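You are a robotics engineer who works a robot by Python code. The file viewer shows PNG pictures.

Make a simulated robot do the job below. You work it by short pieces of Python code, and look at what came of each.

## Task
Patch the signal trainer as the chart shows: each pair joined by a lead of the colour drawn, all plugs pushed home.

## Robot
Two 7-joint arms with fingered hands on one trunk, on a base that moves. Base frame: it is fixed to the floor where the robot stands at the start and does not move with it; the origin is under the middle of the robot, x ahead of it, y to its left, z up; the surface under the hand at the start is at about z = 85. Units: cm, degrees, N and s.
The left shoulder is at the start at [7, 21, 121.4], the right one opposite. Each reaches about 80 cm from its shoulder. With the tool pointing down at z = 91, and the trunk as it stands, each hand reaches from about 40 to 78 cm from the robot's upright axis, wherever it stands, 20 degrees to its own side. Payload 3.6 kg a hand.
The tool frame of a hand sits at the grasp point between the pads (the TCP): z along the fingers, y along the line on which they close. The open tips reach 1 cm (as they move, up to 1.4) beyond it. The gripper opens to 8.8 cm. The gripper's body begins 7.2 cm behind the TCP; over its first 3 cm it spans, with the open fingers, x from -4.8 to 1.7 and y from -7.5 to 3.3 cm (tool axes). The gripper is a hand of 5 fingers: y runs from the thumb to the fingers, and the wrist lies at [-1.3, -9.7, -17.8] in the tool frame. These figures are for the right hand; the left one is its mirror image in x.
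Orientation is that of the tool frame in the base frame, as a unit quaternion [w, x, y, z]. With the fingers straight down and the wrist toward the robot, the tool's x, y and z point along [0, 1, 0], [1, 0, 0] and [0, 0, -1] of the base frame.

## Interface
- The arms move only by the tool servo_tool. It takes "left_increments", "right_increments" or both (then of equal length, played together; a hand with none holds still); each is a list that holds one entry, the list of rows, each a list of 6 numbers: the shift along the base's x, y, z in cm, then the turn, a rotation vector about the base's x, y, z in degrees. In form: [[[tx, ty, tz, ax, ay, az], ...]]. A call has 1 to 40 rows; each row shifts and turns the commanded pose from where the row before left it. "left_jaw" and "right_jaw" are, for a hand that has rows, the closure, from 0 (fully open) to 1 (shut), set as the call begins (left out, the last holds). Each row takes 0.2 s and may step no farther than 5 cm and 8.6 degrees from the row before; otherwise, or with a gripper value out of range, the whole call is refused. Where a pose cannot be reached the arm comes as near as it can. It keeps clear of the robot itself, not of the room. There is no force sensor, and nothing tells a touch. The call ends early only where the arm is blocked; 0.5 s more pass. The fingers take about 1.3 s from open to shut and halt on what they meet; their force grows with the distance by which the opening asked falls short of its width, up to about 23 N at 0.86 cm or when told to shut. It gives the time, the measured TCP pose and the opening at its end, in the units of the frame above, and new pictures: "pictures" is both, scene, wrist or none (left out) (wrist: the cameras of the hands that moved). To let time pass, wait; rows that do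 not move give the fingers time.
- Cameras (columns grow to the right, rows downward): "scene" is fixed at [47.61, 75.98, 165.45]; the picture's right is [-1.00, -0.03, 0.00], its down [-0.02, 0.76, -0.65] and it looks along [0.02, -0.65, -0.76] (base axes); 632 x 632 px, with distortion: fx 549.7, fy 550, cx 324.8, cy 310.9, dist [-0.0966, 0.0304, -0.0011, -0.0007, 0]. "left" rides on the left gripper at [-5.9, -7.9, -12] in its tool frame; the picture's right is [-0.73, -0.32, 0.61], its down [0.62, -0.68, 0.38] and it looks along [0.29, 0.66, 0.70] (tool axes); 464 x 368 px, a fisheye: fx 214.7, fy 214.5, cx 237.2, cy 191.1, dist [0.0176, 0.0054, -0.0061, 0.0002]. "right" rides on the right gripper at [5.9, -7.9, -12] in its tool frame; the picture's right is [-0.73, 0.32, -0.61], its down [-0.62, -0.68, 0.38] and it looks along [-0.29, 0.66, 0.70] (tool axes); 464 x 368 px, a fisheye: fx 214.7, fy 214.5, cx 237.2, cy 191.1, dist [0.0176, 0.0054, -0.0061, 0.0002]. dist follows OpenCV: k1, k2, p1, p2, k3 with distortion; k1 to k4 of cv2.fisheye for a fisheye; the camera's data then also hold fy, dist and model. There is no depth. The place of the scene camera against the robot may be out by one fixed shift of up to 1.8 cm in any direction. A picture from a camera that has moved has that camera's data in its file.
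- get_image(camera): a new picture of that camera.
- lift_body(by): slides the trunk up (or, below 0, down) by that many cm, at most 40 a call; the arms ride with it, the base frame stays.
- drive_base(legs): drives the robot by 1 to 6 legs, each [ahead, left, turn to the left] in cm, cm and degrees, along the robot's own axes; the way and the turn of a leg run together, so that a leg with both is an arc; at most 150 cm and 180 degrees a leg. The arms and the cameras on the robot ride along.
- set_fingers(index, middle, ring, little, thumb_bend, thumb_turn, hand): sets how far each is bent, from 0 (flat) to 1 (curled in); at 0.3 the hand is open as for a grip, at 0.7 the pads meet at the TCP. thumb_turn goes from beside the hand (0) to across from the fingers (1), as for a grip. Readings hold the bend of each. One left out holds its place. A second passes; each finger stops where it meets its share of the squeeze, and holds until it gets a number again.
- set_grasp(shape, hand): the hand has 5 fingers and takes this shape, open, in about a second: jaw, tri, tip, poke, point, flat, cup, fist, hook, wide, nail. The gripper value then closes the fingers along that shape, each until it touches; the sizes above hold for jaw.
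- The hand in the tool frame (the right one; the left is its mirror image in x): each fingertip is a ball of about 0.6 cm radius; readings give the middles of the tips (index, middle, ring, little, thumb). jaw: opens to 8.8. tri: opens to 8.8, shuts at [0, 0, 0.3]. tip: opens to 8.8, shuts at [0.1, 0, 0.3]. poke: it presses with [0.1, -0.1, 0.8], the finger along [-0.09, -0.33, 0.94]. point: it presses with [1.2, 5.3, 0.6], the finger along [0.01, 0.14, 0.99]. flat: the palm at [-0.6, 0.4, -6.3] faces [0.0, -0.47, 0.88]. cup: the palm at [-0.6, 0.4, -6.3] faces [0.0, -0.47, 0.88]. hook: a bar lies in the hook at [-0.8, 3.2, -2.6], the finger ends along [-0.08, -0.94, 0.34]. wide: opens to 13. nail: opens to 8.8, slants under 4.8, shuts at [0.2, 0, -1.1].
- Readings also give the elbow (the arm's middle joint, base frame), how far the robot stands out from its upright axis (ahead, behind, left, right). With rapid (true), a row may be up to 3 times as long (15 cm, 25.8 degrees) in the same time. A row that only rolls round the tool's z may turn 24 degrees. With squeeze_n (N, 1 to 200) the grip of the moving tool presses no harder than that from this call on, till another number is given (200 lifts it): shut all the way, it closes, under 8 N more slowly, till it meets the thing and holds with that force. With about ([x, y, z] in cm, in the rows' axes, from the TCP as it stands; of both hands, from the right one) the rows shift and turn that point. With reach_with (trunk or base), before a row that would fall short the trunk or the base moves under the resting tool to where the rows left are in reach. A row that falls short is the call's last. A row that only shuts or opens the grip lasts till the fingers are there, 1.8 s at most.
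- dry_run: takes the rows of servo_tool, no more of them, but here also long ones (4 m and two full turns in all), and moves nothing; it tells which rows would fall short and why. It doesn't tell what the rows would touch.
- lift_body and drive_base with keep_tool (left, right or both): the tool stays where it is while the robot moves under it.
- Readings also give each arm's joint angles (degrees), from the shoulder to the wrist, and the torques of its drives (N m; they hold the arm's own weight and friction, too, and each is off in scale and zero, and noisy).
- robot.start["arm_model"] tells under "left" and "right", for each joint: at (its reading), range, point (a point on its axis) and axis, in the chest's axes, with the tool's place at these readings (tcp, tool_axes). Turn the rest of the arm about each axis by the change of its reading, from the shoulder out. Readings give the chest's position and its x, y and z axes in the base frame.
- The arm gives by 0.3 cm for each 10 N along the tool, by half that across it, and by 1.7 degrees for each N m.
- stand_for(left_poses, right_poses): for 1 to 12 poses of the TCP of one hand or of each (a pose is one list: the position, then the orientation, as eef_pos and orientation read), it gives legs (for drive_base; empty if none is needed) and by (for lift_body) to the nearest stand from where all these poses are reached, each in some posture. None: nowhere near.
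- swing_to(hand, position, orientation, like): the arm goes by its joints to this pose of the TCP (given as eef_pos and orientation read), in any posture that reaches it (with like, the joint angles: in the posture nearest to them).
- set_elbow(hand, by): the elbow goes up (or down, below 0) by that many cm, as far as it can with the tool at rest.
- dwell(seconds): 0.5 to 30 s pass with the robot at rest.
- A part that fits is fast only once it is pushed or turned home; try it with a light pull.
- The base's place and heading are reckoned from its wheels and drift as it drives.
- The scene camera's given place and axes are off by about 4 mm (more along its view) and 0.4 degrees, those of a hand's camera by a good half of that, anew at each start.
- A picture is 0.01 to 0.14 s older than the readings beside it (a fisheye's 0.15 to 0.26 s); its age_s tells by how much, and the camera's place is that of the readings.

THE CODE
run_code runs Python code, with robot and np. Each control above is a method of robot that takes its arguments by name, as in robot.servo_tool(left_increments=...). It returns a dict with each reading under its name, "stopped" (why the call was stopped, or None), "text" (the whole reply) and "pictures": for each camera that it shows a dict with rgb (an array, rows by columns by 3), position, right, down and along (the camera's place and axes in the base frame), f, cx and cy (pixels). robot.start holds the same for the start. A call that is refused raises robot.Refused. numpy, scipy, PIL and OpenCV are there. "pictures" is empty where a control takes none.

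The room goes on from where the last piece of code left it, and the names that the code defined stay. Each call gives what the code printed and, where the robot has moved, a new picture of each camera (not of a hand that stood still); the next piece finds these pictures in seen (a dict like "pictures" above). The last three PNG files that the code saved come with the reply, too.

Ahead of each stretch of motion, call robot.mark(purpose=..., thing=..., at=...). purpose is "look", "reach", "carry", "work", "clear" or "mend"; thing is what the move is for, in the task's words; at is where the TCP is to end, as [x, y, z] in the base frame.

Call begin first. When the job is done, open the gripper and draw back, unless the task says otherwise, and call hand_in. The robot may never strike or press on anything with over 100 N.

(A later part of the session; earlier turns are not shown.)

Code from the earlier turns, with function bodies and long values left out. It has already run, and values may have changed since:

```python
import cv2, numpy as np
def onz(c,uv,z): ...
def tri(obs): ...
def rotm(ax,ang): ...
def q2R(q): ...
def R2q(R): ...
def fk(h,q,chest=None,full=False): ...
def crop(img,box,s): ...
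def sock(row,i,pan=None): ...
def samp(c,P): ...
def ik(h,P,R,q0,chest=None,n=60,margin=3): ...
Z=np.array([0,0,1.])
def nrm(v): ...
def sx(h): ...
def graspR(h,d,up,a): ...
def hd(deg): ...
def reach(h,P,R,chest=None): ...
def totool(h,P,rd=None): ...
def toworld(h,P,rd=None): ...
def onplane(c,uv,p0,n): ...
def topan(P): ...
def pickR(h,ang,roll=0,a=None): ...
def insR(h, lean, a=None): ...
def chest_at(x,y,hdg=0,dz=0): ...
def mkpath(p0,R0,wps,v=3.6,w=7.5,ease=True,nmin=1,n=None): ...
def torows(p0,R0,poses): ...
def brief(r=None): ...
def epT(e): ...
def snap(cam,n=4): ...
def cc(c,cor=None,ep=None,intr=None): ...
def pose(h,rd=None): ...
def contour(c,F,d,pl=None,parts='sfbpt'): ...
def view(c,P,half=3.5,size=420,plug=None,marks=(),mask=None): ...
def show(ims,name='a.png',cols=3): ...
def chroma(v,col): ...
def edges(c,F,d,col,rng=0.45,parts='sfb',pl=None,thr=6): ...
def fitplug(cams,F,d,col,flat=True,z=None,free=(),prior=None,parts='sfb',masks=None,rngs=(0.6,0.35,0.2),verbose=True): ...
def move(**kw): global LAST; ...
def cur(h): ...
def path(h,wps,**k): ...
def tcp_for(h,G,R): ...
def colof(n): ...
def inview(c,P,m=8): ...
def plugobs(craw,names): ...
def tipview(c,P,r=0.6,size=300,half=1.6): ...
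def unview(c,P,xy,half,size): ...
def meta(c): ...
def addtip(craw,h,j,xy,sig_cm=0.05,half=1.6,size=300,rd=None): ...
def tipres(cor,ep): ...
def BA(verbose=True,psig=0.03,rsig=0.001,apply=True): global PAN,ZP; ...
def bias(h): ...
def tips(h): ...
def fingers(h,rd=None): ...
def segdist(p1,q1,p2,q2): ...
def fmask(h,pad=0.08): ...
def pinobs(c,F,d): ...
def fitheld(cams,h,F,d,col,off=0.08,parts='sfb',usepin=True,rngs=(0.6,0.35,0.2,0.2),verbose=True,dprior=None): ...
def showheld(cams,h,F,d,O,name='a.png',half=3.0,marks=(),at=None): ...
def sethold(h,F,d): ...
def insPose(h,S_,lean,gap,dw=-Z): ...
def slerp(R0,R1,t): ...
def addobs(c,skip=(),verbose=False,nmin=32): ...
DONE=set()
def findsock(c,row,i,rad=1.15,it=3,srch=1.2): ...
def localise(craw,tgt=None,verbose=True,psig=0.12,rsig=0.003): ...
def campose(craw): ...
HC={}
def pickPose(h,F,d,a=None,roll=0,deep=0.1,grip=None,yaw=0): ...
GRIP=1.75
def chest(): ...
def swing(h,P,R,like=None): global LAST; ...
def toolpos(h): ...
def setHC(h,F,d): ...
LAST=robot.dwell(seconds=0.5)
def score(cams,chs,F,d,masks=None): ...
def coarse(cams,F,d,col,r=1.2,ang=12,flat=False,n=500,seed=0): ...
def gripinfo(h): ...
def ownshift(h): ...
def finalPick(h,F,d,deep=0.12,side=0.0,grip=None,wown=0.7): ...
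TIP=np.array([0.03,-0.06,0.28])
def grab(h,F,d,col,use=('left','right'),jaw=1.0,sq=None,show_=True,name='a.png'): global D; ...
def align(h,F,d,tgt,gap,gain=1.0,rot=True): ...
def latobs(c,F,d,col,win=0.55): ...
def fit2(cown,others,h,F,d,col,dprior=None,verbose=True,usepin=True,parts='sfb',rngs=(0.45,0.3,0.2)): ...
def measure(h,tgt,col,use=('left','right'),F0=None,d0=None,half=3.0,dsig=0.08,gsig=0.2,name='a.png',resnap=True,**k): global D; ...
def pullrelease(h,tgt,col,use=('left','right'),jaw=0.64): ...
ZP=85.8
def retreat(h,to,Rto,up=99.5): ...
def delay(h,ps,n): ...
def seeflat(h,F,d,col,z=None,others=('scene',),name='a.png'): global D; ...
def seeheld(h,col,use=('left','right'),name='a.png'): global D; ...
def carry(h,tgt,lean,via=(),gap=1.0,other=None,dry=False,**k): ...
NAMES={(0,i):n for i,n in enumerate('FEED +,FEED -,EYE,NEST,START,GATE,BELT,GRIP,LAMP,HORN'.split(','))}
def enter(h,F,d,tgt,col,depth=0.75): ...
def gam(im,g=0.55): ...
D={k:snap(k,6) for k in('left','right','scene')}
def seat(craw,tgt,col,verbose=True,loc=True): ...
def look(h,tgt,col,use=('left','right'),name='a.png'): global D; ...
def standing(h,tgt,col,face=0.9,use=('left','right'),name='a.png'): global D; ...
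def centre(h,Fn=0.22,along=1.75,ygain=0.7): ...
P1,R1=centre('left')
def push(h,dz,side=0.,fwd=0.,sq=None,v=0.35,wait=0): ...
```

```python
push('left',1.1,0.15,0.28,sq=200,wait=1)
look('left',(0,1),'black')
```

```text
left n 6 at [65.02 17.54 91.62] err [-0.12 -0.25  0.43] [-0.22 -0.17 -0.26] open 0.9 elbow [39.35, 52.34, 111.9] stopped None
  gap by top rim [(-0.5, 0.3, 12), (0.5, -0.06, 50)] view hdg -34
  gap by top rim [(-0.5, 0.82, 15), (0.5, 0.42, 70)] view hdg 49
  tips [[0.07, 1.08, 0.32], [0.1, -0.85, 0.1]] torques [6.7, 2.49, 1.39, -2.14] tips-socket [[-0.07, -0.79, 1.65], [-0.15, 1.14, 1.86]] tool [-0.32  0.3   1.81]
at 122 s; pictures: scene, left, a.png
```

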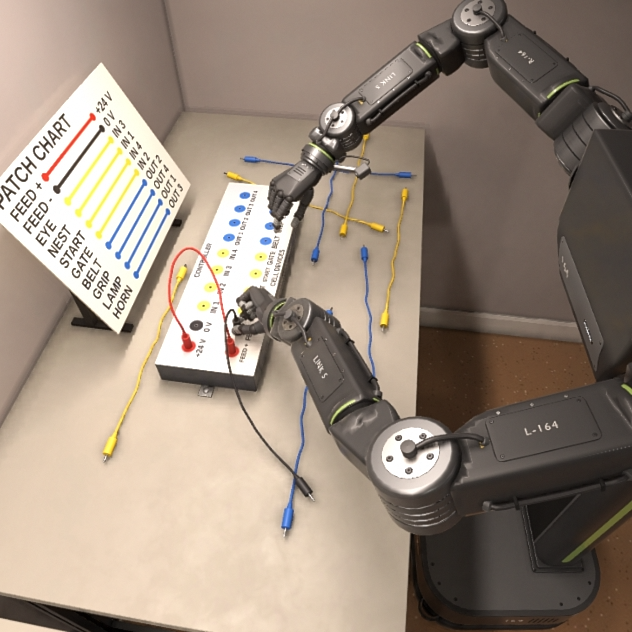

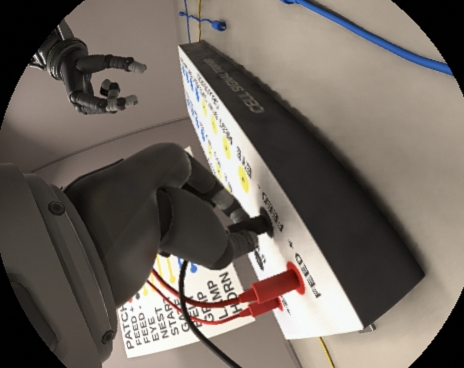

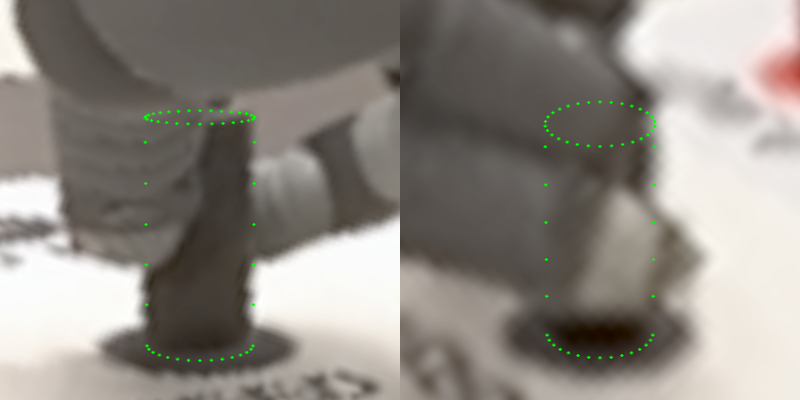

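```python
push('left',0.35,0.0,0.03); print(LAST['left_joint torques'][:4])
pullrelease('left',(0,1),'black'); DONE.add((0,1))
```

```text
left n 3 at [64.95 17.55 91.4 ] err [-0.22 -0.24  0.56] [-0.33 -0.17 -0.31] open 0.93 elbow [39.36, 52.44, 111.56] stopped None
[4.57, 3.39, -0.61, -2.47]
left n 4 at [64.92 17.51 91.83] err [-0.14 -0.11  0.04] [ 0.19  0.03 -0.31] open 1.05 elbow [39.58, 52.58, 111.76] stopped None
 pull torques [11.02, 1.36, 5.38, -0.35]
left n 1 at [65.17 17.65 91.77] err [ 0.11  0.03 -0.02] [ 0.09  0.18 -0.11] open 3.31 elbow [39.58, 52.58, 111.76] stopped None
  gap by top rim [(-0.5, -0.18, 30), (0.5, -0.14, 44)] view hdg -34
  gap by top rim [(-0.5, 1.1, 25), (0.5, 0.5, 69)] view hdg 49
  tips [[0.02, 2.15, 0.32], [-0.04, -2.31, 0.31]] torques [10.33, -1.12, 5.44, 1.38] tips-socket [[0.01, -1.82, 1.62], [0.15, 2.64, 1.72]] tool [-0.17  0.33  1.86]
at 126 s; pictures: scene, left, a.png
```

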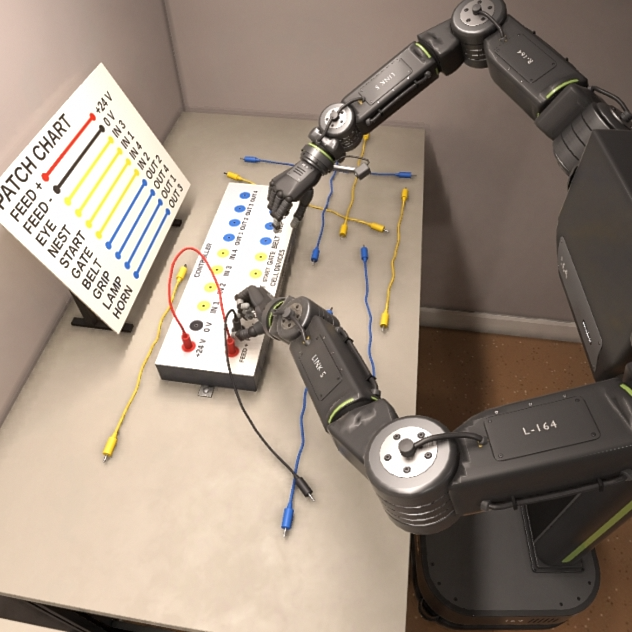

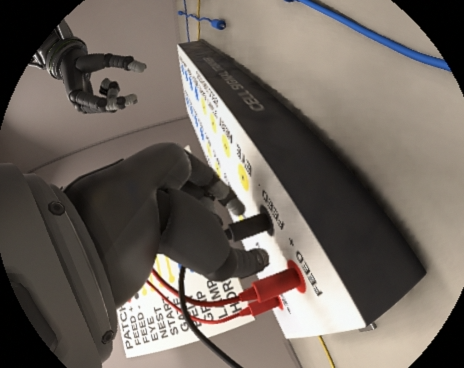

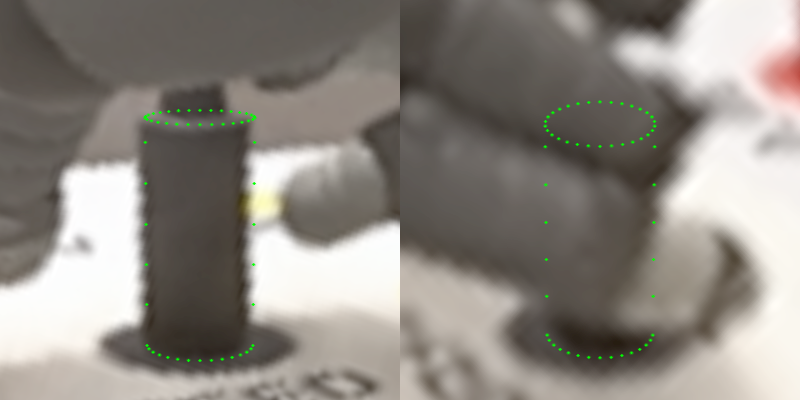

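```python
o_,im1=seat(D['left'],(0,0),'red')
def findtail(uv,hdg,col,z=None,tilt=False,cam='scene',extra=()):
    c=localise(snap(cam,3),verbose=False); z=ZP if z is None else z
    p_=onz(c,uv,z)[0]; F,d=coarse([c],p_+1.35*hd(hdg),hd(hdg),col,r=.6,ang=12,flat=True,n=300)
    F,d=fitplug([c],F,d,col,z=z,rngs=(.3,.2,.2)); return F,d,view(c,F-1.3*d,4,400,plug=(F,d))
ZP=85.75
Ft_,dt_,im2=findtail((302,485),130,'black')
show([im1,im2])
Pg,Rg=pickPose('right',Ft_,dt_,deep=0.08)
Rwl=slerp(insR('left',175),pickR('left',-95),.6)
pl_=retreat('left',[58,55,108],Rwl,up=103)
pr=path('right',[([52,22,98],slerp(cur('right')[1],Rg,.7)),(Pg+[0,-2,7],Rg),(Pg+[0,0,1.4],Rg)])
pr=delay('right',pr,len(pl_)+5-len(pr))
move(left=pl_,right=pr+mkpath(*pr[-1],[(Pg,Rg)]),dry=True)
```

```text
gap by top rim [(-0.5, 0.7, 43), (0.5, -0.02, 50)] view hdg -17
F [51.83 44.58 85.75] d [-0.619, 0.786, 0.0] hdg 128.2 {} n [35] med px [0.06] sd [0.02 0.02 0.  ] [0.87 0.17]
dry: 21 rows; every row is in reach
at 126 s; pictures: scene, a.png
```

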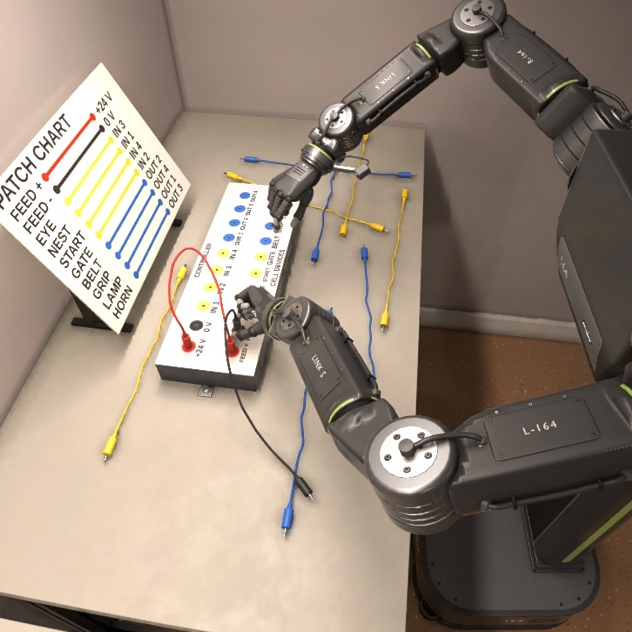

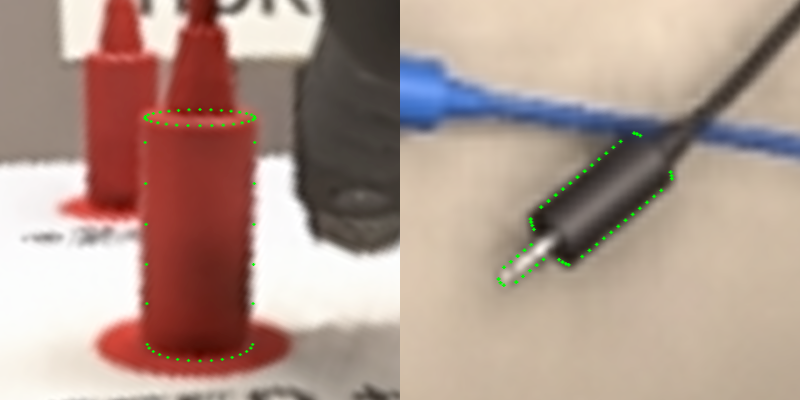

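```python
robot.mark(purpose="reach",thing="black lead's free plug",at=Pg.tolist())
move(left=pl_,right=pr,right_jaw=0.70); brief()
F,d=seeflat('right',Ft_,dt_,'black',z=85.8,others=('left','scene'))
cams=[cc(D[k]) for k in D]
F2,d2,O=fitheld(cams,'right',F,d,'black',off=0.05,rngs=(.3,.2,.2))
```

```text
left n 20 at [ 58.12  54.99 107.93] err [ 0.12 -0.01 -0.07] [-0.12  0.09  0.02] open 3.31 elbow [21.04, 76.77, 120.53] stopped None
right n 20 at [53.06 42.99 87.36] err [-0.03 -0.1   0.09] [ 0.06  0.02 -0.03] open 2.5 elbow [41.0, 6.04, 117.49] stopped None
t 131.3 stopped None base [3.2, 27.05, 0.2] chest z 121.57
left [57.94, 54.39, 107.93] open 3.31 q [81.6, 75.1, -79.8, 102.8, 111.0, -40.2, -21.6] elbow [21.04, 76.77, 120.53]
right [52.87, 42.39, 87.36] open 2.5 q [85.6, 4.1, -127.2, 72.6, 1.1, 8.8, 144.2] elbow [41.0, 6.04, 117.49]
F [51.88 44.51 85.8 ] d [-0.63, 0.776, -0.0] hdg 129.1 {} n [21] med px [0.07] sd [0.02 0.02 0.  ] [1.03 0.17]
  ownshift [-0.02  0.01  0.07] yaw off -0.9
F [51.84 44.57 85.71] d [-0.626, 0.779, -0.03] n [20, 34, 34] med [0.08, 0.08, 0.06] pin [[-0.5, 0.0], [-0.1, -0.3], [0.1, -0.4]] tip [np.float64(1.41), np.float64(1.47), np.float64(1.29)] sd [0.04 0.04 0.08] [0.5 1.2] off [[0.05, -0.01, 0.0], [-0.01, 0.01, -0.0], [-0.03, 0.0, -0.0]]
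  in tool [0.47 0.02 2.55] [0.746, -0.011, 0.666] a=41.8
at 131 s; pictures: scene, right, left, a.png
```

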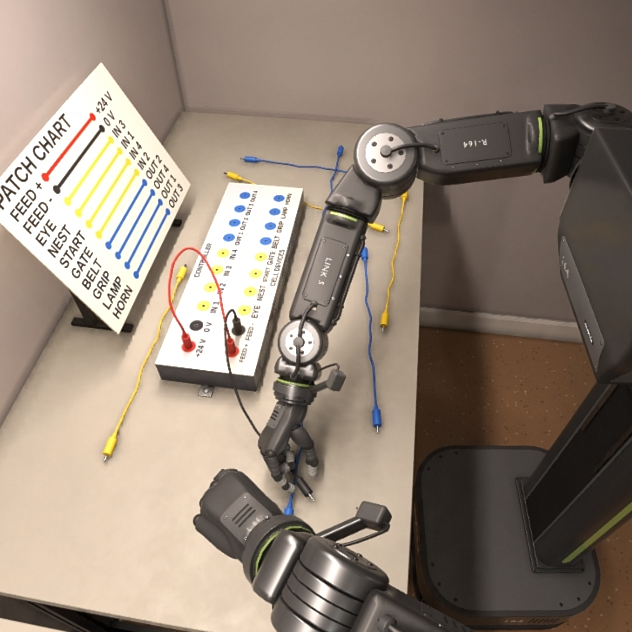

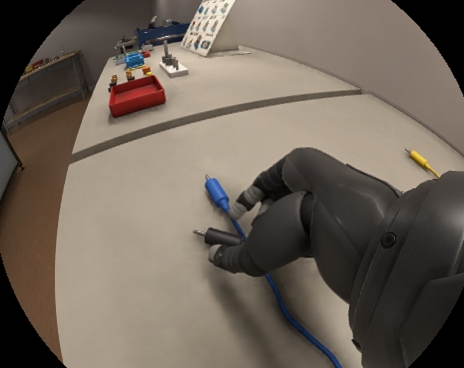

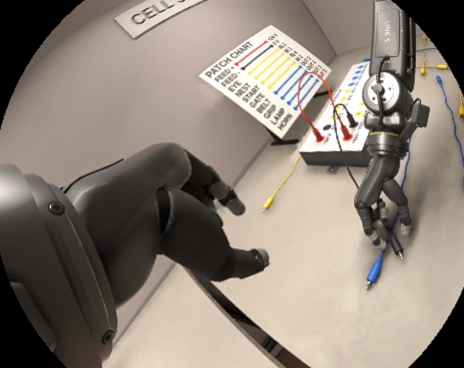

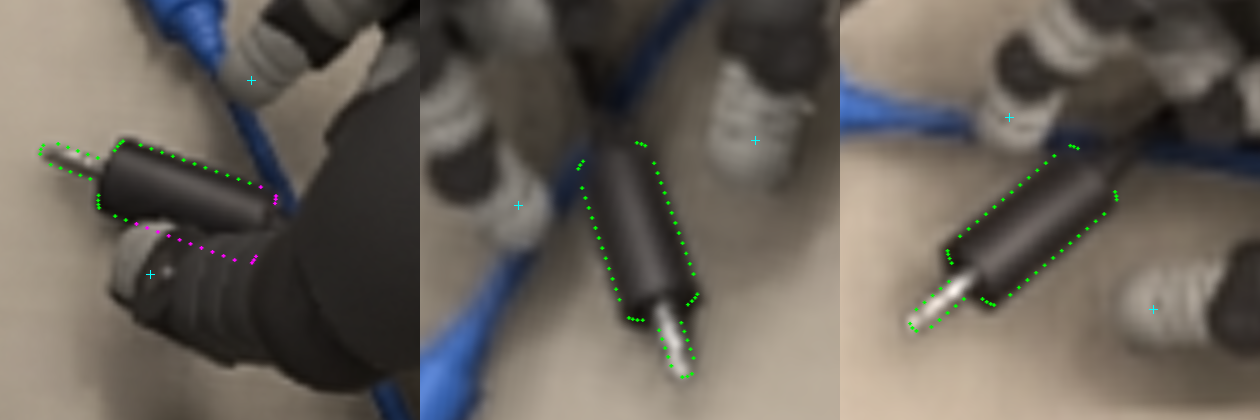

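```python
def descend(h,F,d,deep=0.15,side=0.,grip=1.7,jaw=0.74):
    P1,R1=finalPick(h,F,d,deep,side,grip); p,_=cur(h); e0=bias(h)
    move(**{h:path(h,[(np.r_[P1[:2],p[2]-.5],R1),(P1,R1)],v=0.6),h+'_jaw':jaw})
    print('  tips z',tips(h)[:,2],'axis z %.2f'%(F-grip*d)[2],'lag',bias(h)-e0)
def pinch(h,F,d,col,use=('left','right'),sq=7):
    global D
    p,R=cur(h); move(**{h:[(p,R)],h+'_jaw':1.0},squeeze_n=sq)
    D={k:snap(k,4) for k in [h]+[u for u in use if u!=h]}; cams=[localise(D[k],verbose=False) for k in D]
    F,d,O=fitheld(cams,h,F,d,col,off=0.06,rngs=(.4,.25,.2),dprior=(d,0.08),verbose=False); setHC(h,F,d); gripinfo(h)
    showheld(cams,h,F,d,O,half=3.2,marks=tips(h),at=F-GRIP*d); return F,d
def gripinfo(h):
    Ft,dt=HC[h]; t=np.array(LAST[h+'_fingertips'])[[0,4]]; m=t.mean(0); n=nrm(Z-dt*dt[2])
    print('  grip: tips',t.tolist(),'along %.2f'%((Ft-m)@dt),'F.n %.2f'%(Ft@n),'a %.1f'%np.degrees(np.arcsin(dt[2])),'yaw %.1f'%np.degrees(dt[1]),'opening',LAST[h+'_opening'])
descend('right',F2,d2,side=-0.1,grip=1.6,jaw=0.77)
F,d=pinch('right',F2,d2,'black',use=('left','scene'))
```

```text
right n 5 at [52.96 43.13 85.86] err [-0.02 -0.1   0.2 ] [ 0.25 -0.07 -0.1 ] open 2.12 elbow [40.26, 6.42, 116.27] stopped None
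  tips z [85.57 85.74] axis z 85.76 lag [ 0.01 -0.    0.1 ]
right n 1 at [53.01 43.18 86.09] err [ 0.03 -0.05  0.43] [ 0.35 -0.36 -0.21] open 0.5 elbow [40.26, 6.42, 116.27] stopped None
  grip: tips [[0.14, 1.3, 0.52], [0.14, -1.15, 0.29]] along 1.53 F.n 0.53 a 29.4 yaw -2.8 opening 0.5
at 134 s; pictures: scene, right, a.png
```

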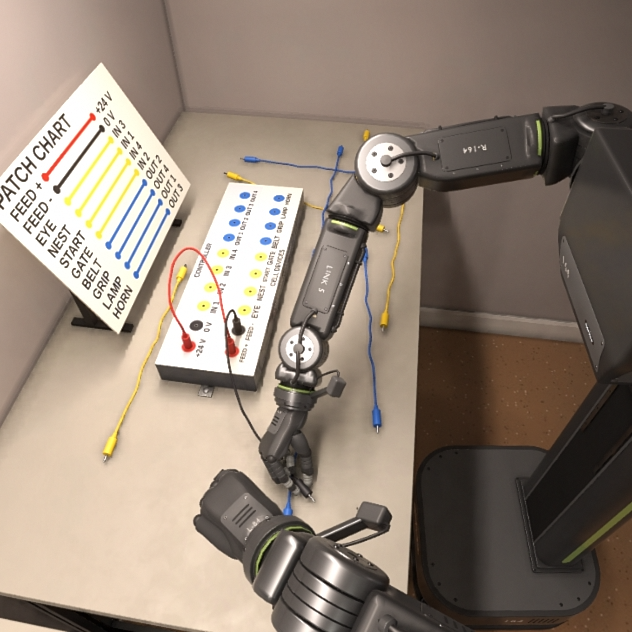

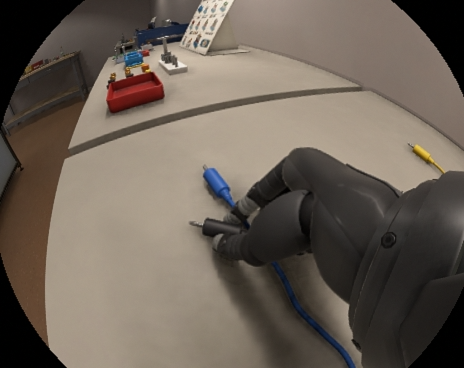

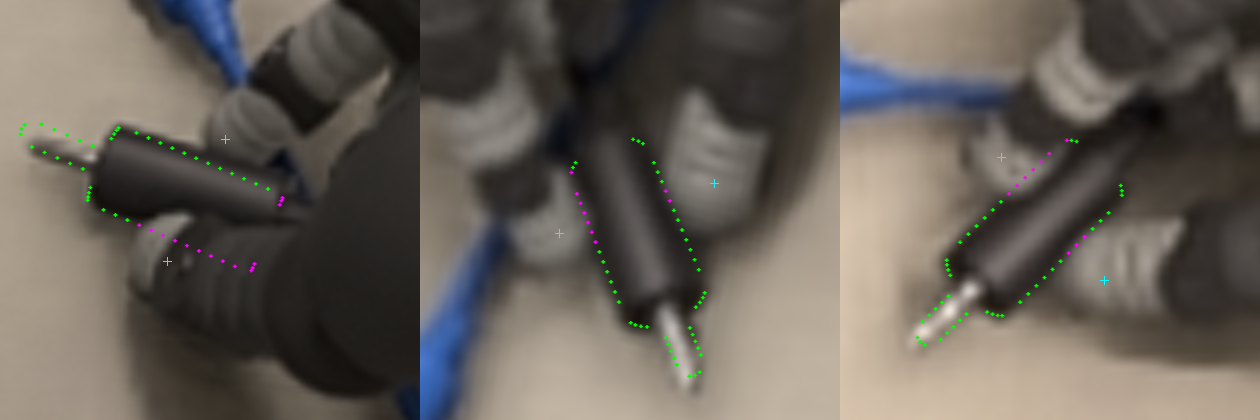

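```python
p,R=cur('right')
move(right=[(p+[0,0,.15],R),(p+[0,0,.28],R),(p+[0,0,.32],R),(p+[0,0,.35],R)]); print(LAST['right_fingertips'][::4])
HC['right']=((F2-campose(D['right'])[0])@campose(D['right'])[1],d2@campose(D['right'])[1])
F,d=seeheld('right','black',use=('left','scene'))
```

```text
right n 4 at [53.05 43.28 86.15] err [0.07 0.05 0.14] [ 0.15 -0.1  -0.36] open 0.15 elbow [40.84, 6.41, 116.14] stopped None
[[0.05, 0.99, 0.49], [-0.05, -1.02, 0.26]]
  F [51.72 44.74 85.86] cam-tool [ 1.26 -0.12  1.36] [0.767, -0.105, 0.633]
  grip: tips [[0.05, 0.99, 0.49], [-0.05, -1.02, 0.26]] along 1.61 F.n 0.25 a 39.3 yaw -6.0 opening 0.15
at 135 s; pictures: scene, a.png
```

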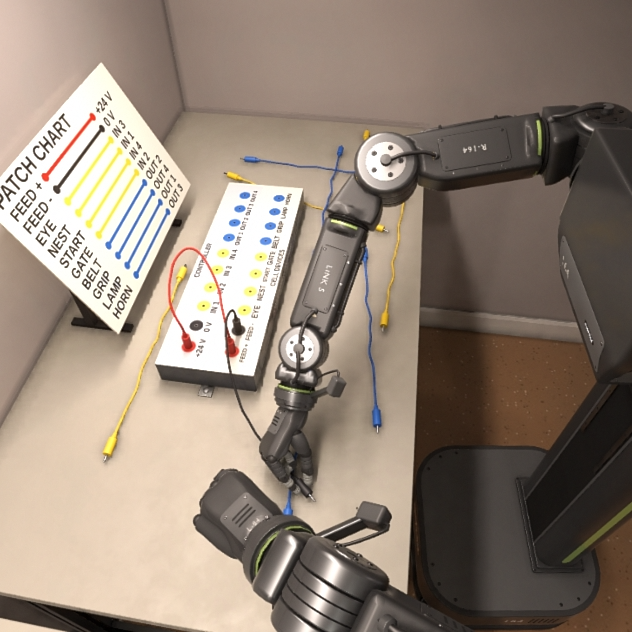

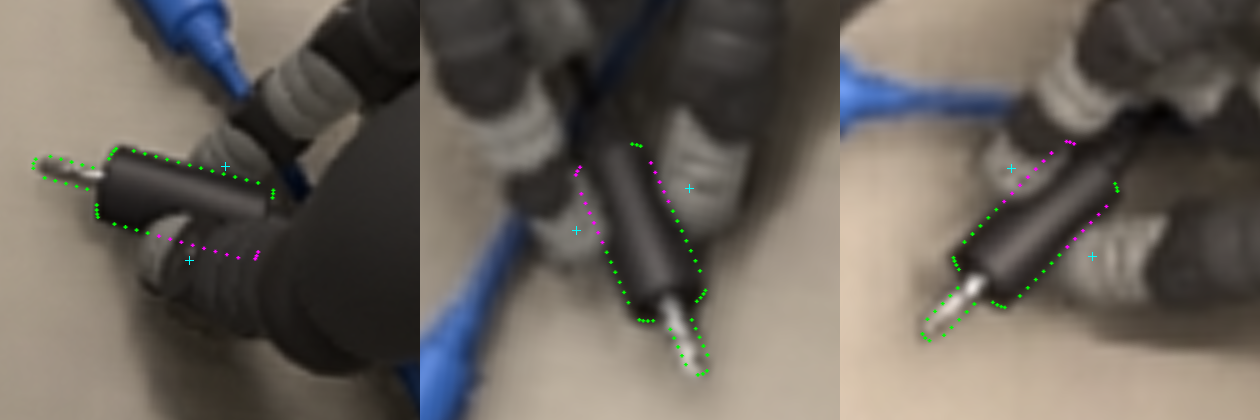

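```python
def carry(h,tgt,lean,via=(),gap=1.0,other=None,dry=False,lag=0,top=1.6,**k):
    """via: (point, fraction of the roll)"""
    p,R=cur(h); Ph,Rh=insPose(h,sock(*tgt),lean,gap)
    ps=path(h,[(np.array(q,float),slerp(R,Rh,t)) for q,t in via]+[(Ph+[0,0,top],Rh),(Ph,Rh)],**k); kw={h:ps}
    if other is not None: kw[other[0]]=delay(other[0],other[1],len(ps)+lag-len(other[1]))
    if move(dry=True,**kw) and not dry:
        robot.mark(purpose="carry",thing="plug to "+NAMES[tgt],at=Ph.tolist()); move(**kw); print('  q',LAST[h+'_joint angles']); return True
    return False
p,R=cur('right')
pl_=path('left',[([64,39,100],cur('left')[1])],v=3)
if carry('right',(1,1),198,via=[(p+[0,0,3],0),([54,36,97],.4),([57,21,99.5],.85),([66,13.5,98.5],1)],other=('left',pl_),v=3.2):
    F,d=measure('right',(1,1),'black')
```

```text
dry: 21 rows; every row is in reach
left n 21 at [ 64.    38.9  100.01] err [ 0.   -0.1   0.01] [-0.1   0.09 -0.02] open 3.31 elbow [32.13, 68.9, 117.21] stopped None
right n 21 at [72.62 16.41 94.49] err [0.1  0.06 0.04] [ 0.23  0.17 -0.09] open 0.05 elbow [35.54, -9.23, 112.61] stopped None
  q [70.1, 34.6, -84.2, 63.5, -42.3, 31.3, 51.5]
  own n 20 med 0.10 sd [0.02 0.02 0.02] [1.06 1.07]
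    right p0.3:+0.00 p0.5:-0.02 p0.6:-0.00 p0.8:+0.01 p0.9:+0.01 p1.1:-0.00 p1.2:-0.00
    left b-0.5:-0.01 b-0.3:+0.04 b-0.1:+0.00 p0.5:-0.01 p0.7:+0.01 p0.8:+0.01 p1.0:-0.00 p1.1:-0.01 p1.3:-0.01
  cam-tool [ 1.21 -0.14  1.46] [0.763, -0.061, 0.643] | TIP-SOCKET [0.1  0.11 1.17] face 2.57 tilt [0.02 3.1 ]
  grip: tips [[-0.05, 0.9, 0.57], [-0.01, -1.06, 0.31]] along 1.61 F.n 0.34 a 40.0 yaw -3.5 opening 0.05
at 141 s; pictures: scene, right, left, a.png
```

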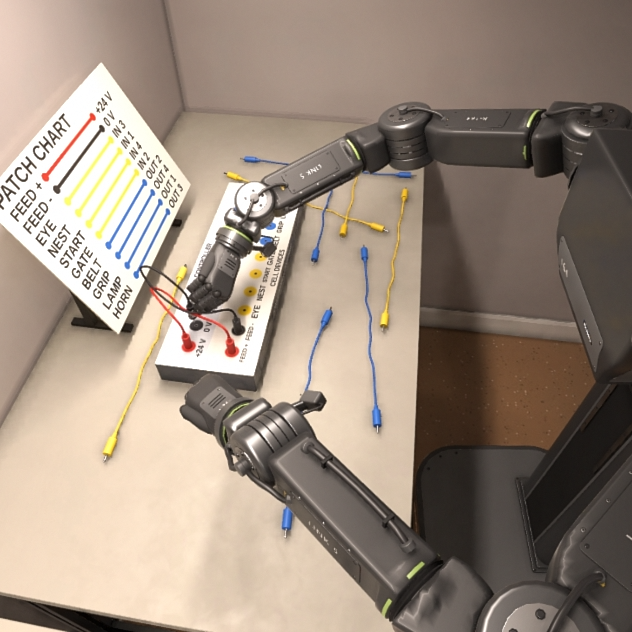

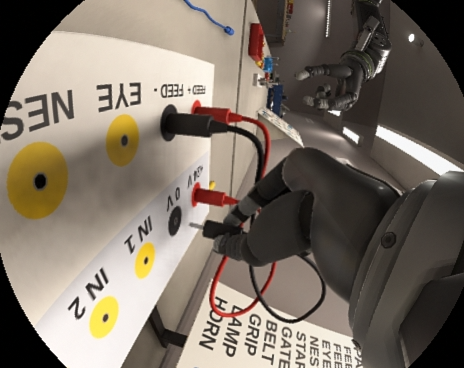

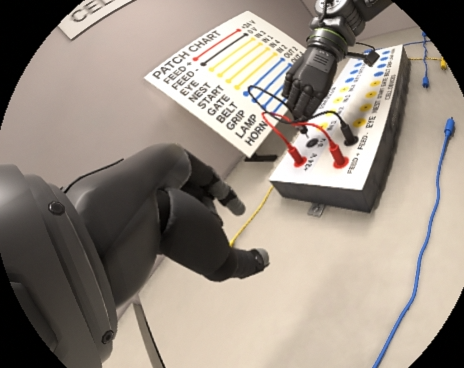

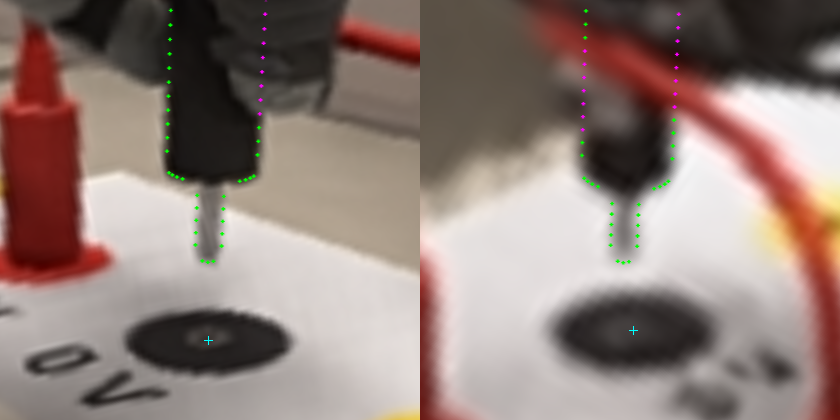

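```python
move(right=path('right',[align('right',F,d,(1,1),0.3,0.7)],v=0.4,w=3))
F,d=measure('right',(1,1),'black',dsig=0.02,gsig=0.04)
```

```text
right n 4 at [72.47 16.51 93.52] err [ 0.05  0.15 -0.06] [ 0.18  0.11 -0.24] open 0.05 elbow [35.75, -8.97, 112.68] stopped None
  own n 16 med 0.09 sd [0.01 0.01 0.02] [0.64 0.64]
    right p0.3:+0.00 p0.5:+0.00 p0.6:-0.01 p0.8:+0.01 p0.9:+0.01 p1.1:-0.00 p1.2:+0.01
    left b-0.5:+0.08 b-0.3:+0.02 b-0.1:+0.00 p0.6:-0.00 p0.7:-0.01 p0.9:-0.02 p1.0:-0.02 p1.2:+0.07
  cam-tool [ 1.2  -0.12  1.47] [0.765, -0.054, 0.642] | TIP-SOCKET [-0.04  0.05  0.34] face 1.74 tilt [-0.28  1.48]
  grip: tips [[-0.05, 0.9, 0.57], [-0.01, -1.06, 0.31]] along 1.61 F.n 0.35 a 40.0 yaw -3.1 opening 0.05
at 142 s; pictures: scene, right, a.png
```

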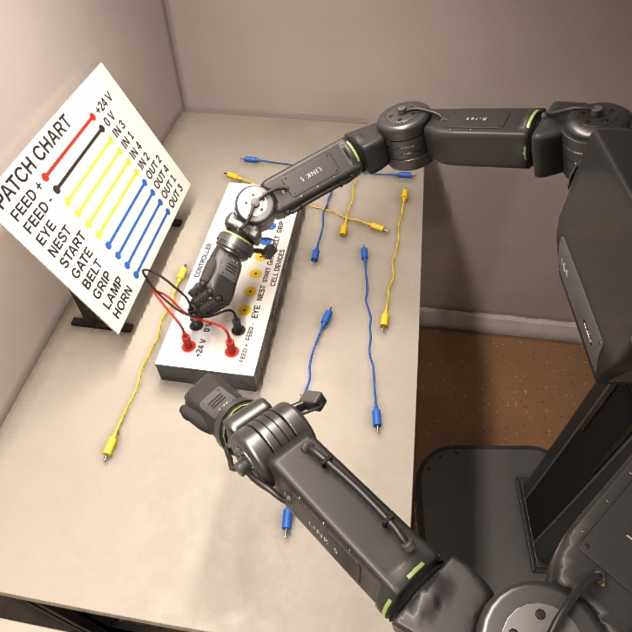

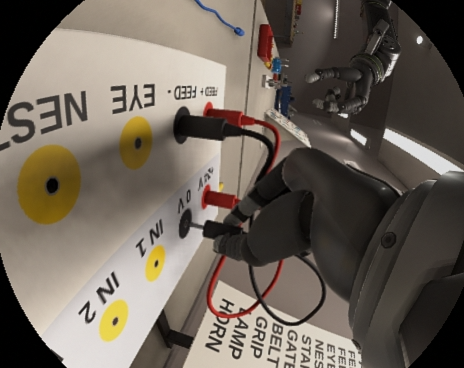

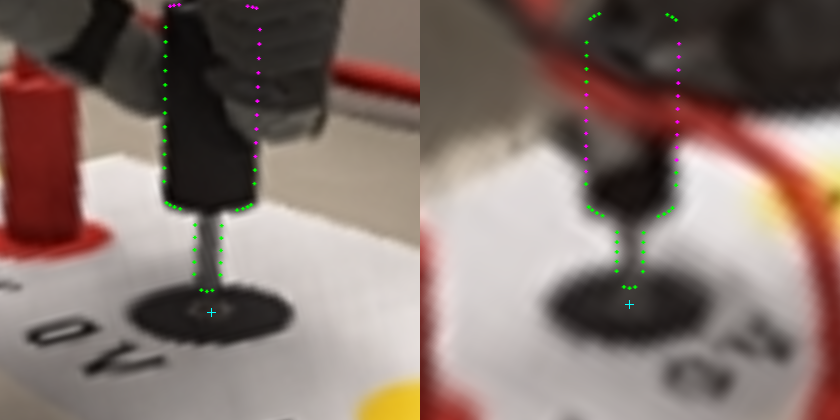

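```python
def enter(h,F,d,tgt,col,depth=0.75,side=0.05,fwd=0.08):
    robot.mark(purpose="work",thing="push %s plug home in %s"%(col,NAMES[tgt]),at=(cur(h)[0]-[0,0,1.8]).tolist())
    print('  torques before',LAST[h+'_joint torques'][:4],'tool',campose(D[h])[0]-sock(*tgt))
    P,R=align(h,F,d,tgt,-depth,rot=False); p,_=cur(h); y=nrm(R[:,1]*[1,1,0]); fw=nrm(R[:,2]*[1,1,0])
    move(**{h:path(h,[(np.r_[P[:2],p[2]-.2],R),(np.r_[P[:2],p[2]-.55],R),(P-side*y+fwd*fw,R)],v=0.4)})
    look(h,tgt,col)
enter('right',F,d,(1,1),'black')
```

```text
torques before [12.02, 0.93, 4.68, 1.08] tool [-0.37 -0.1   3.61]
right n 5 at [72.49 16.46 92.61] err [-0.06  0.17  0.12] [ 0.35  0.07 -0.03] open 0.0 elbow [35.6, -8.54, 112.29] stopped None
  gap by top rim [(-0.5, 0.62, 66), (0.5, 1.14, 21)] view hdg 44
  gap by top rim [(-0.5, 0.88, 9), (0.5, -0.22, 8)] view hdg -52
  tips [[0.21, 0.94, 0.51], [-0.02, -1.09, 0.29]] torques [9.19, 3.27, 2.94, 0.58] tips-socket [[-0.21, 0.89, 2.13], [0.22, -1.11, 2.29]] tool [-0.25 -0.12  2.54]
at 144 s; pictures: scene, right, a.png
```

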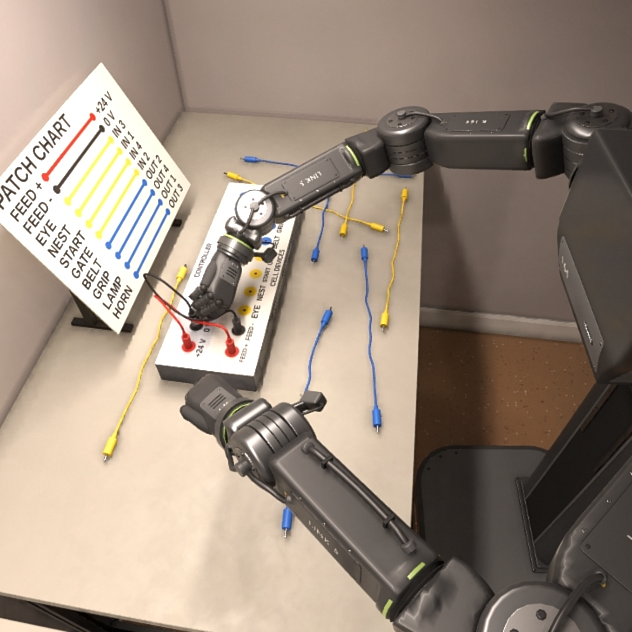

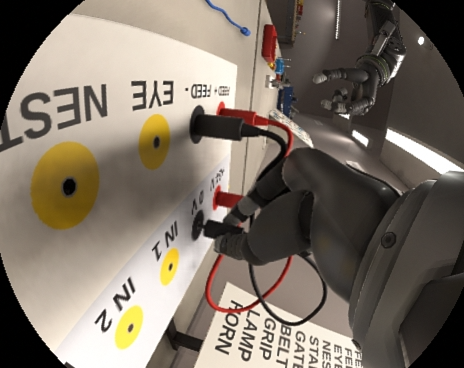

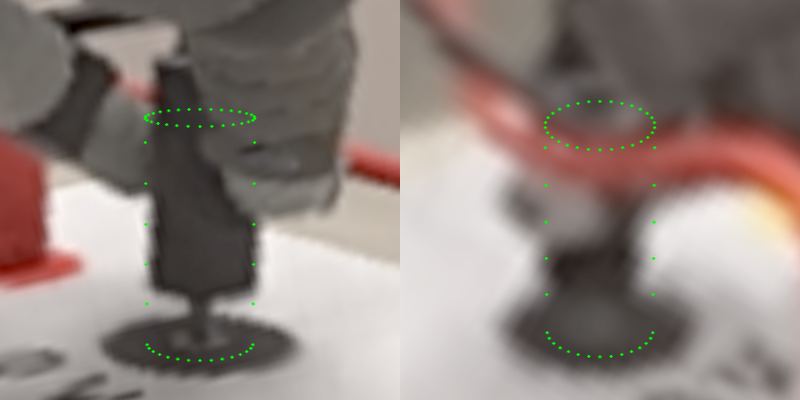

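```python
push('right',1.25,0.15,0.03,sq=200,wait=1)
look('right',(1,1),'black')
```

```text
right n 7 at [72.39 16.33 91.93] err [-0.22  0.18  0.69] [ 0.5   0.09 -0.08] open 0.0 elbow [35.85, -7.99, 111.13] stopped None
  gap by top rim [(-0.5, 0.28, 65), (0.5, 0.66, 15)] view hdg 44
  gap by top rim [(-0.5, 0.34, 11), (0.5, 0.94, 4)] view hdg -52
  tips [[0.12, 0.99, 0.51], [-0.4, -0.77, 0.19]] torques [4.48, 3.35, -0.5, -1.32] tips-socket [[-0.23, 0.9, 1.62], [0.26, -0.84, 2.08]] tool [-0.31 -0.17  1.96]
at 145 s; pictures: scene, right, a.png
```

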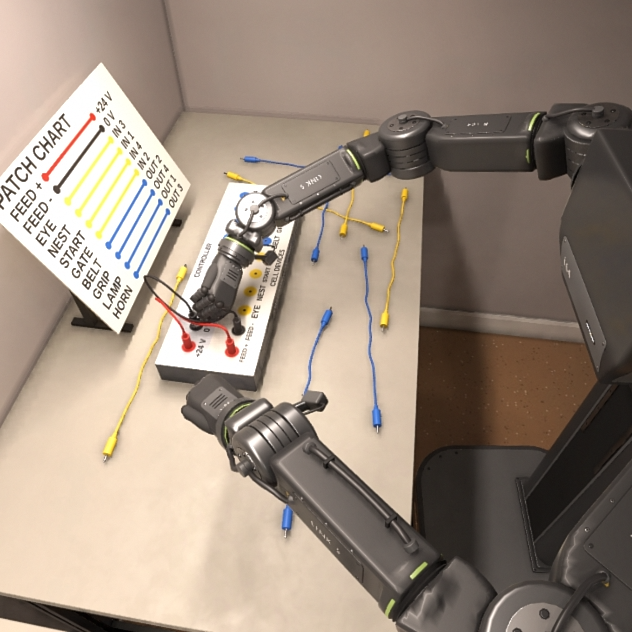

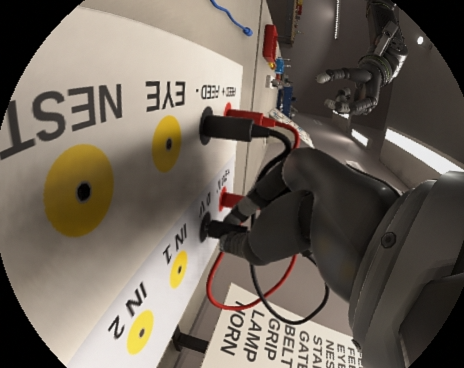

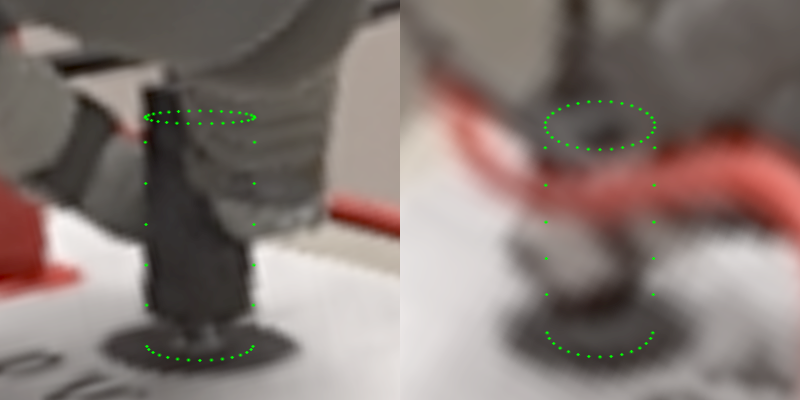

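```python
push('right',0.35,0.08,-0.1,v=0.2)
look('right',(1,1),'black')
```

```text
right n 4 at [72.34 16.32 91.85] err [-0.19  0.27  0.96] [ 0.65  0.11 -0.14] open 0.0 elbow [35.44, -8.1, 111.3] stopped None
  gap by top rim [(-0.5, 0.26, 39), (0.5, 0.5, 17)] view hdg 44
  gap by top rim [(-0.5, 1.38, 7), (0.5, 0.76, 14)] view hdg -52
  tips [[0.12, 0.99, 0.51], [-0.63, -0.62, 0.12]] torques [2.32, 4.15, -1.88, -1.27] tips-socket [[-0.28, 0.88, 1.43], [0.27, -0.71, 2.12]] tool [-0.36 -0.19  1.77]
at 146 s; pictures: scene, a.png
```

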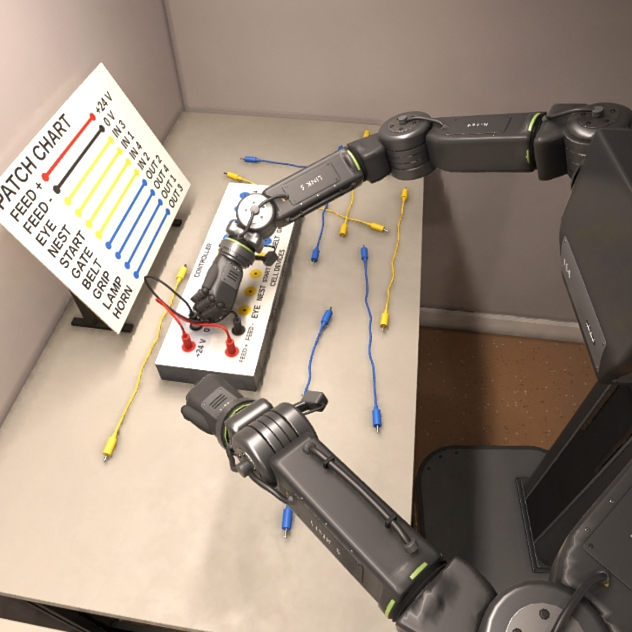

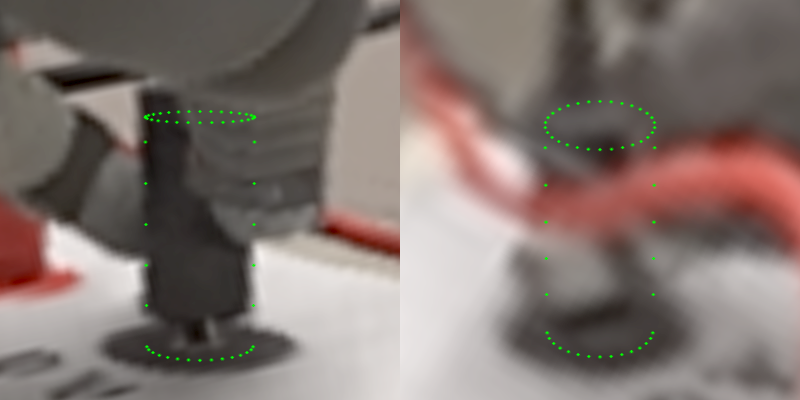

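```python
push('right',-0.1,0.35,0.0,v=0.18)
look('right',(1,1),'black')
```

```text
right n 4 at [72.41 16.22 91.5 ] err [-0.2   0.51  0.51] [ 0.48  0.24 -0.08] open 0.0 elbow [36.11, -8.24, 111.17] stopped None
  gap by top rim [(-0.5, -0.1, 64), (0.5, 0.12, 17)] view hdg 45
  gap by top rim [(-0.5, 0.84, 13), (0.5, 0.52, 31)] view hdg -52
  tips [[0.15, 1.19, 0.46], [-0.43, -0.6, 0.24]] torques [6.9, 6.53, 1.4, -1.26] tips-socket [[-0.38, 0.9, 1.11], [0.23, -0.84, 1.55]] tool [-0.36 -0.34  1.42]
at 147 s; pictures: scene, right, a.png
```

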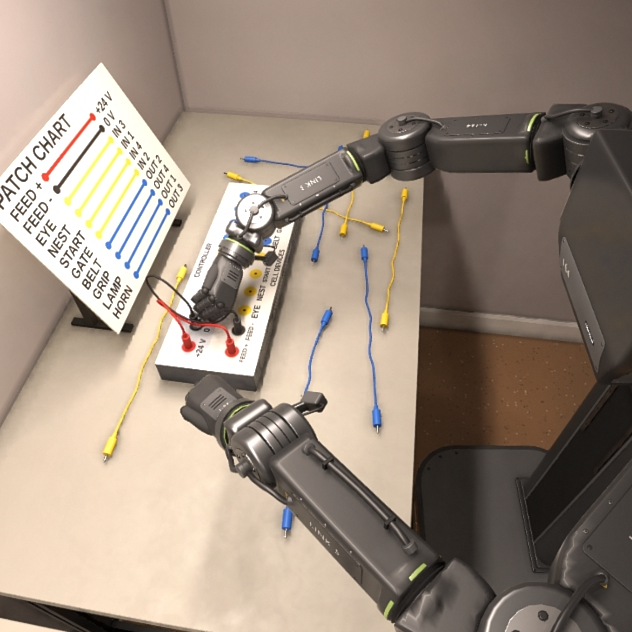

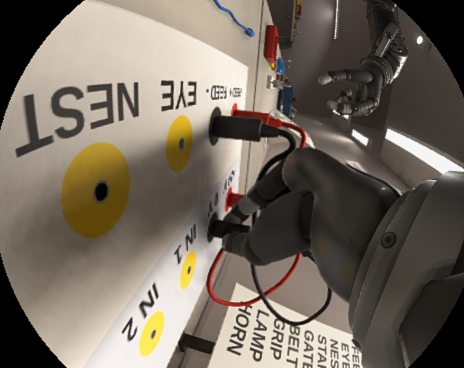

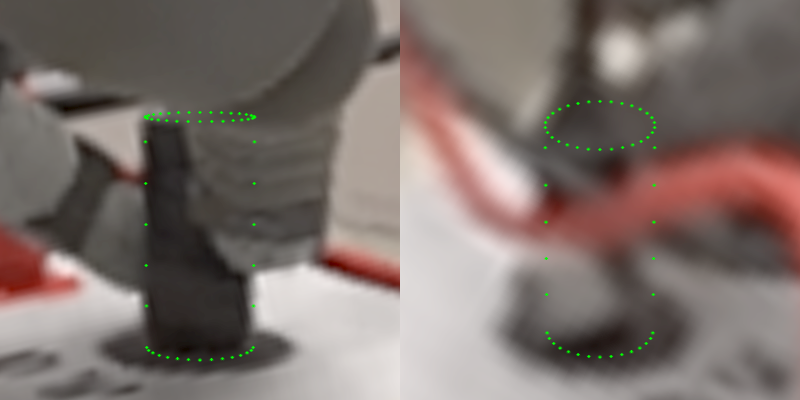

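```python
pullrelease('right',(1,1),'black'); DONE.add((1,1))
```

```text
right n 4 at [72.45 16.23 91.89] err [-0.06  0.16 -0.05] [ 0.06  0.3  -0.01] open 0.0 elbow [35.76, -8.52, 111.8] stopped None
 pull torques [12.47, 4.91, 4.64, 0.18]
right n 1 at [72.53 16.18 91.86] err [ 0.02  0.11 -0.08] [ 0.12  0.2  -0.12] open 3.5 elbow [35.76, -8.52, 111.8] stopped None
  gap by top rim [(-0.5, -0.06, 63), (0.5, -0.16, 36)] view hdg 45
  gap by top rim [(-0.5, 0.02, 18), (0.5, 0.82, 10)] view hdg -52
  tips [[0.02, 2.35, 0.29], [-0.01, -2.23, 0.24]] torques [11.6, 1.77, 4.22, 1.11] tips-socket [[-0.54, 1.91, 1.85], [0.44, -2.56, 1.56]] tool [-0.23 -0.44  1.88]
at 150 s; pictures: scene, right, a.png
```

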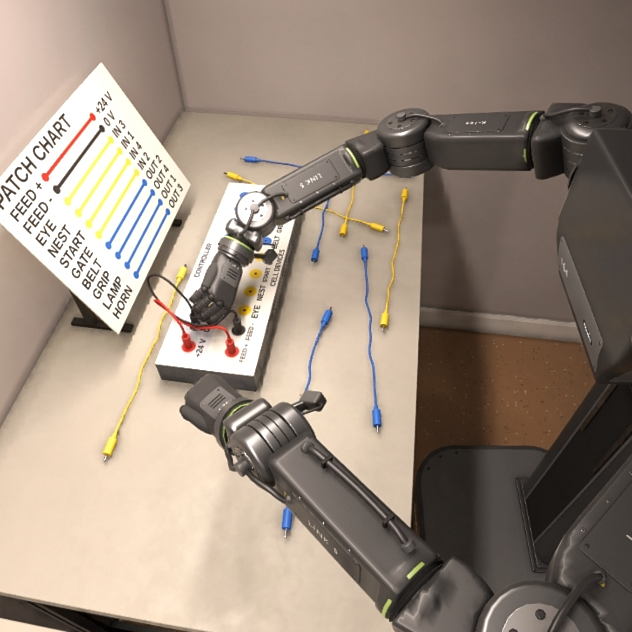

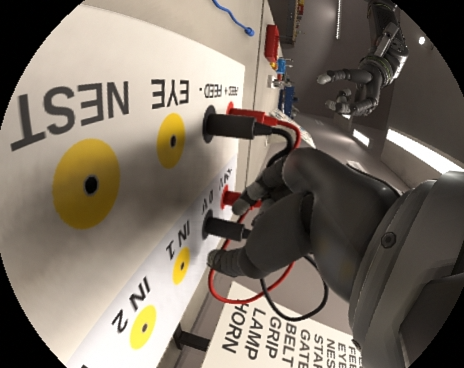

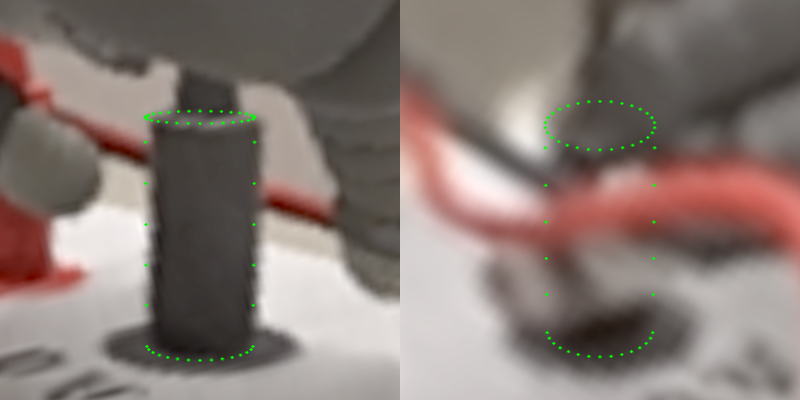

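```python
Rwr=slerp(insR('right',185),pickR('right',90),.6)
p,R=cur('right'); bk=hd(205)
pr=path('right',[(p+2.5*bk+[0,0,2.5],R),(p+8*bk+[0,0,8],slerp(R,Rwr,.2)),([55,12,104],Rwr)])
pl_=path('left',[([39,57,102],pickR('left',-105))])
if move(right=pr,left=pl_,dry=True):
    robot.mark(purpose="clear",thing="black plug in 0 V",at=[55,12,104])
    move(right=pr,left=pl_); brief()
D={k:snap(k,6) for k in('left','right','scene')}
cl=cc(D['left'])
show([gam(view(cl,np.array([45,25,30.]),60,800),.5)])
print(robot.stand_for(right_poses=[[83.3,36.7,86]+[float(x) for x in R2q(pickR('right',83))]])['text'])
```

```text
dry: 13 rows; every row is in reach
left n 13 at [ 38.91  56.9  102.06] err [-0.09 -0.1   0.06] [-0.04  0.08  0.07] open 3.31 elbow [5.26, 78.03, 123.05] stopped None
right n 13 at [ 55.07  12.12 103.93] err [ 0.07  0.12 -0.07] [ 0.02  0.01 -0.17] open 3.02 elbow [26.34, -18.18, 131.41] stopped None
t 153.8 stopped None base [3.2, 27.05, 0.2] chest z 121.33
left [38.73, 56.32, 102.06] open 3.31 q [73.2, 105.1, -89.3, 125.7, 131.1, -37.7, -8.3] elbow [5.26, 78.03, 123.05]
right [54.85, 11.52, 103.93] open 3.02 q [130.2, 54.6, -147.8, 120.8, 28.2, -9.5, 82.4] elbow [26.34, -18.18, 131.41]
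legs: [[22.5, 7.5, 0.0]]
by: 0.0
at 154 s; pictures: scene, right, left, a.png
```

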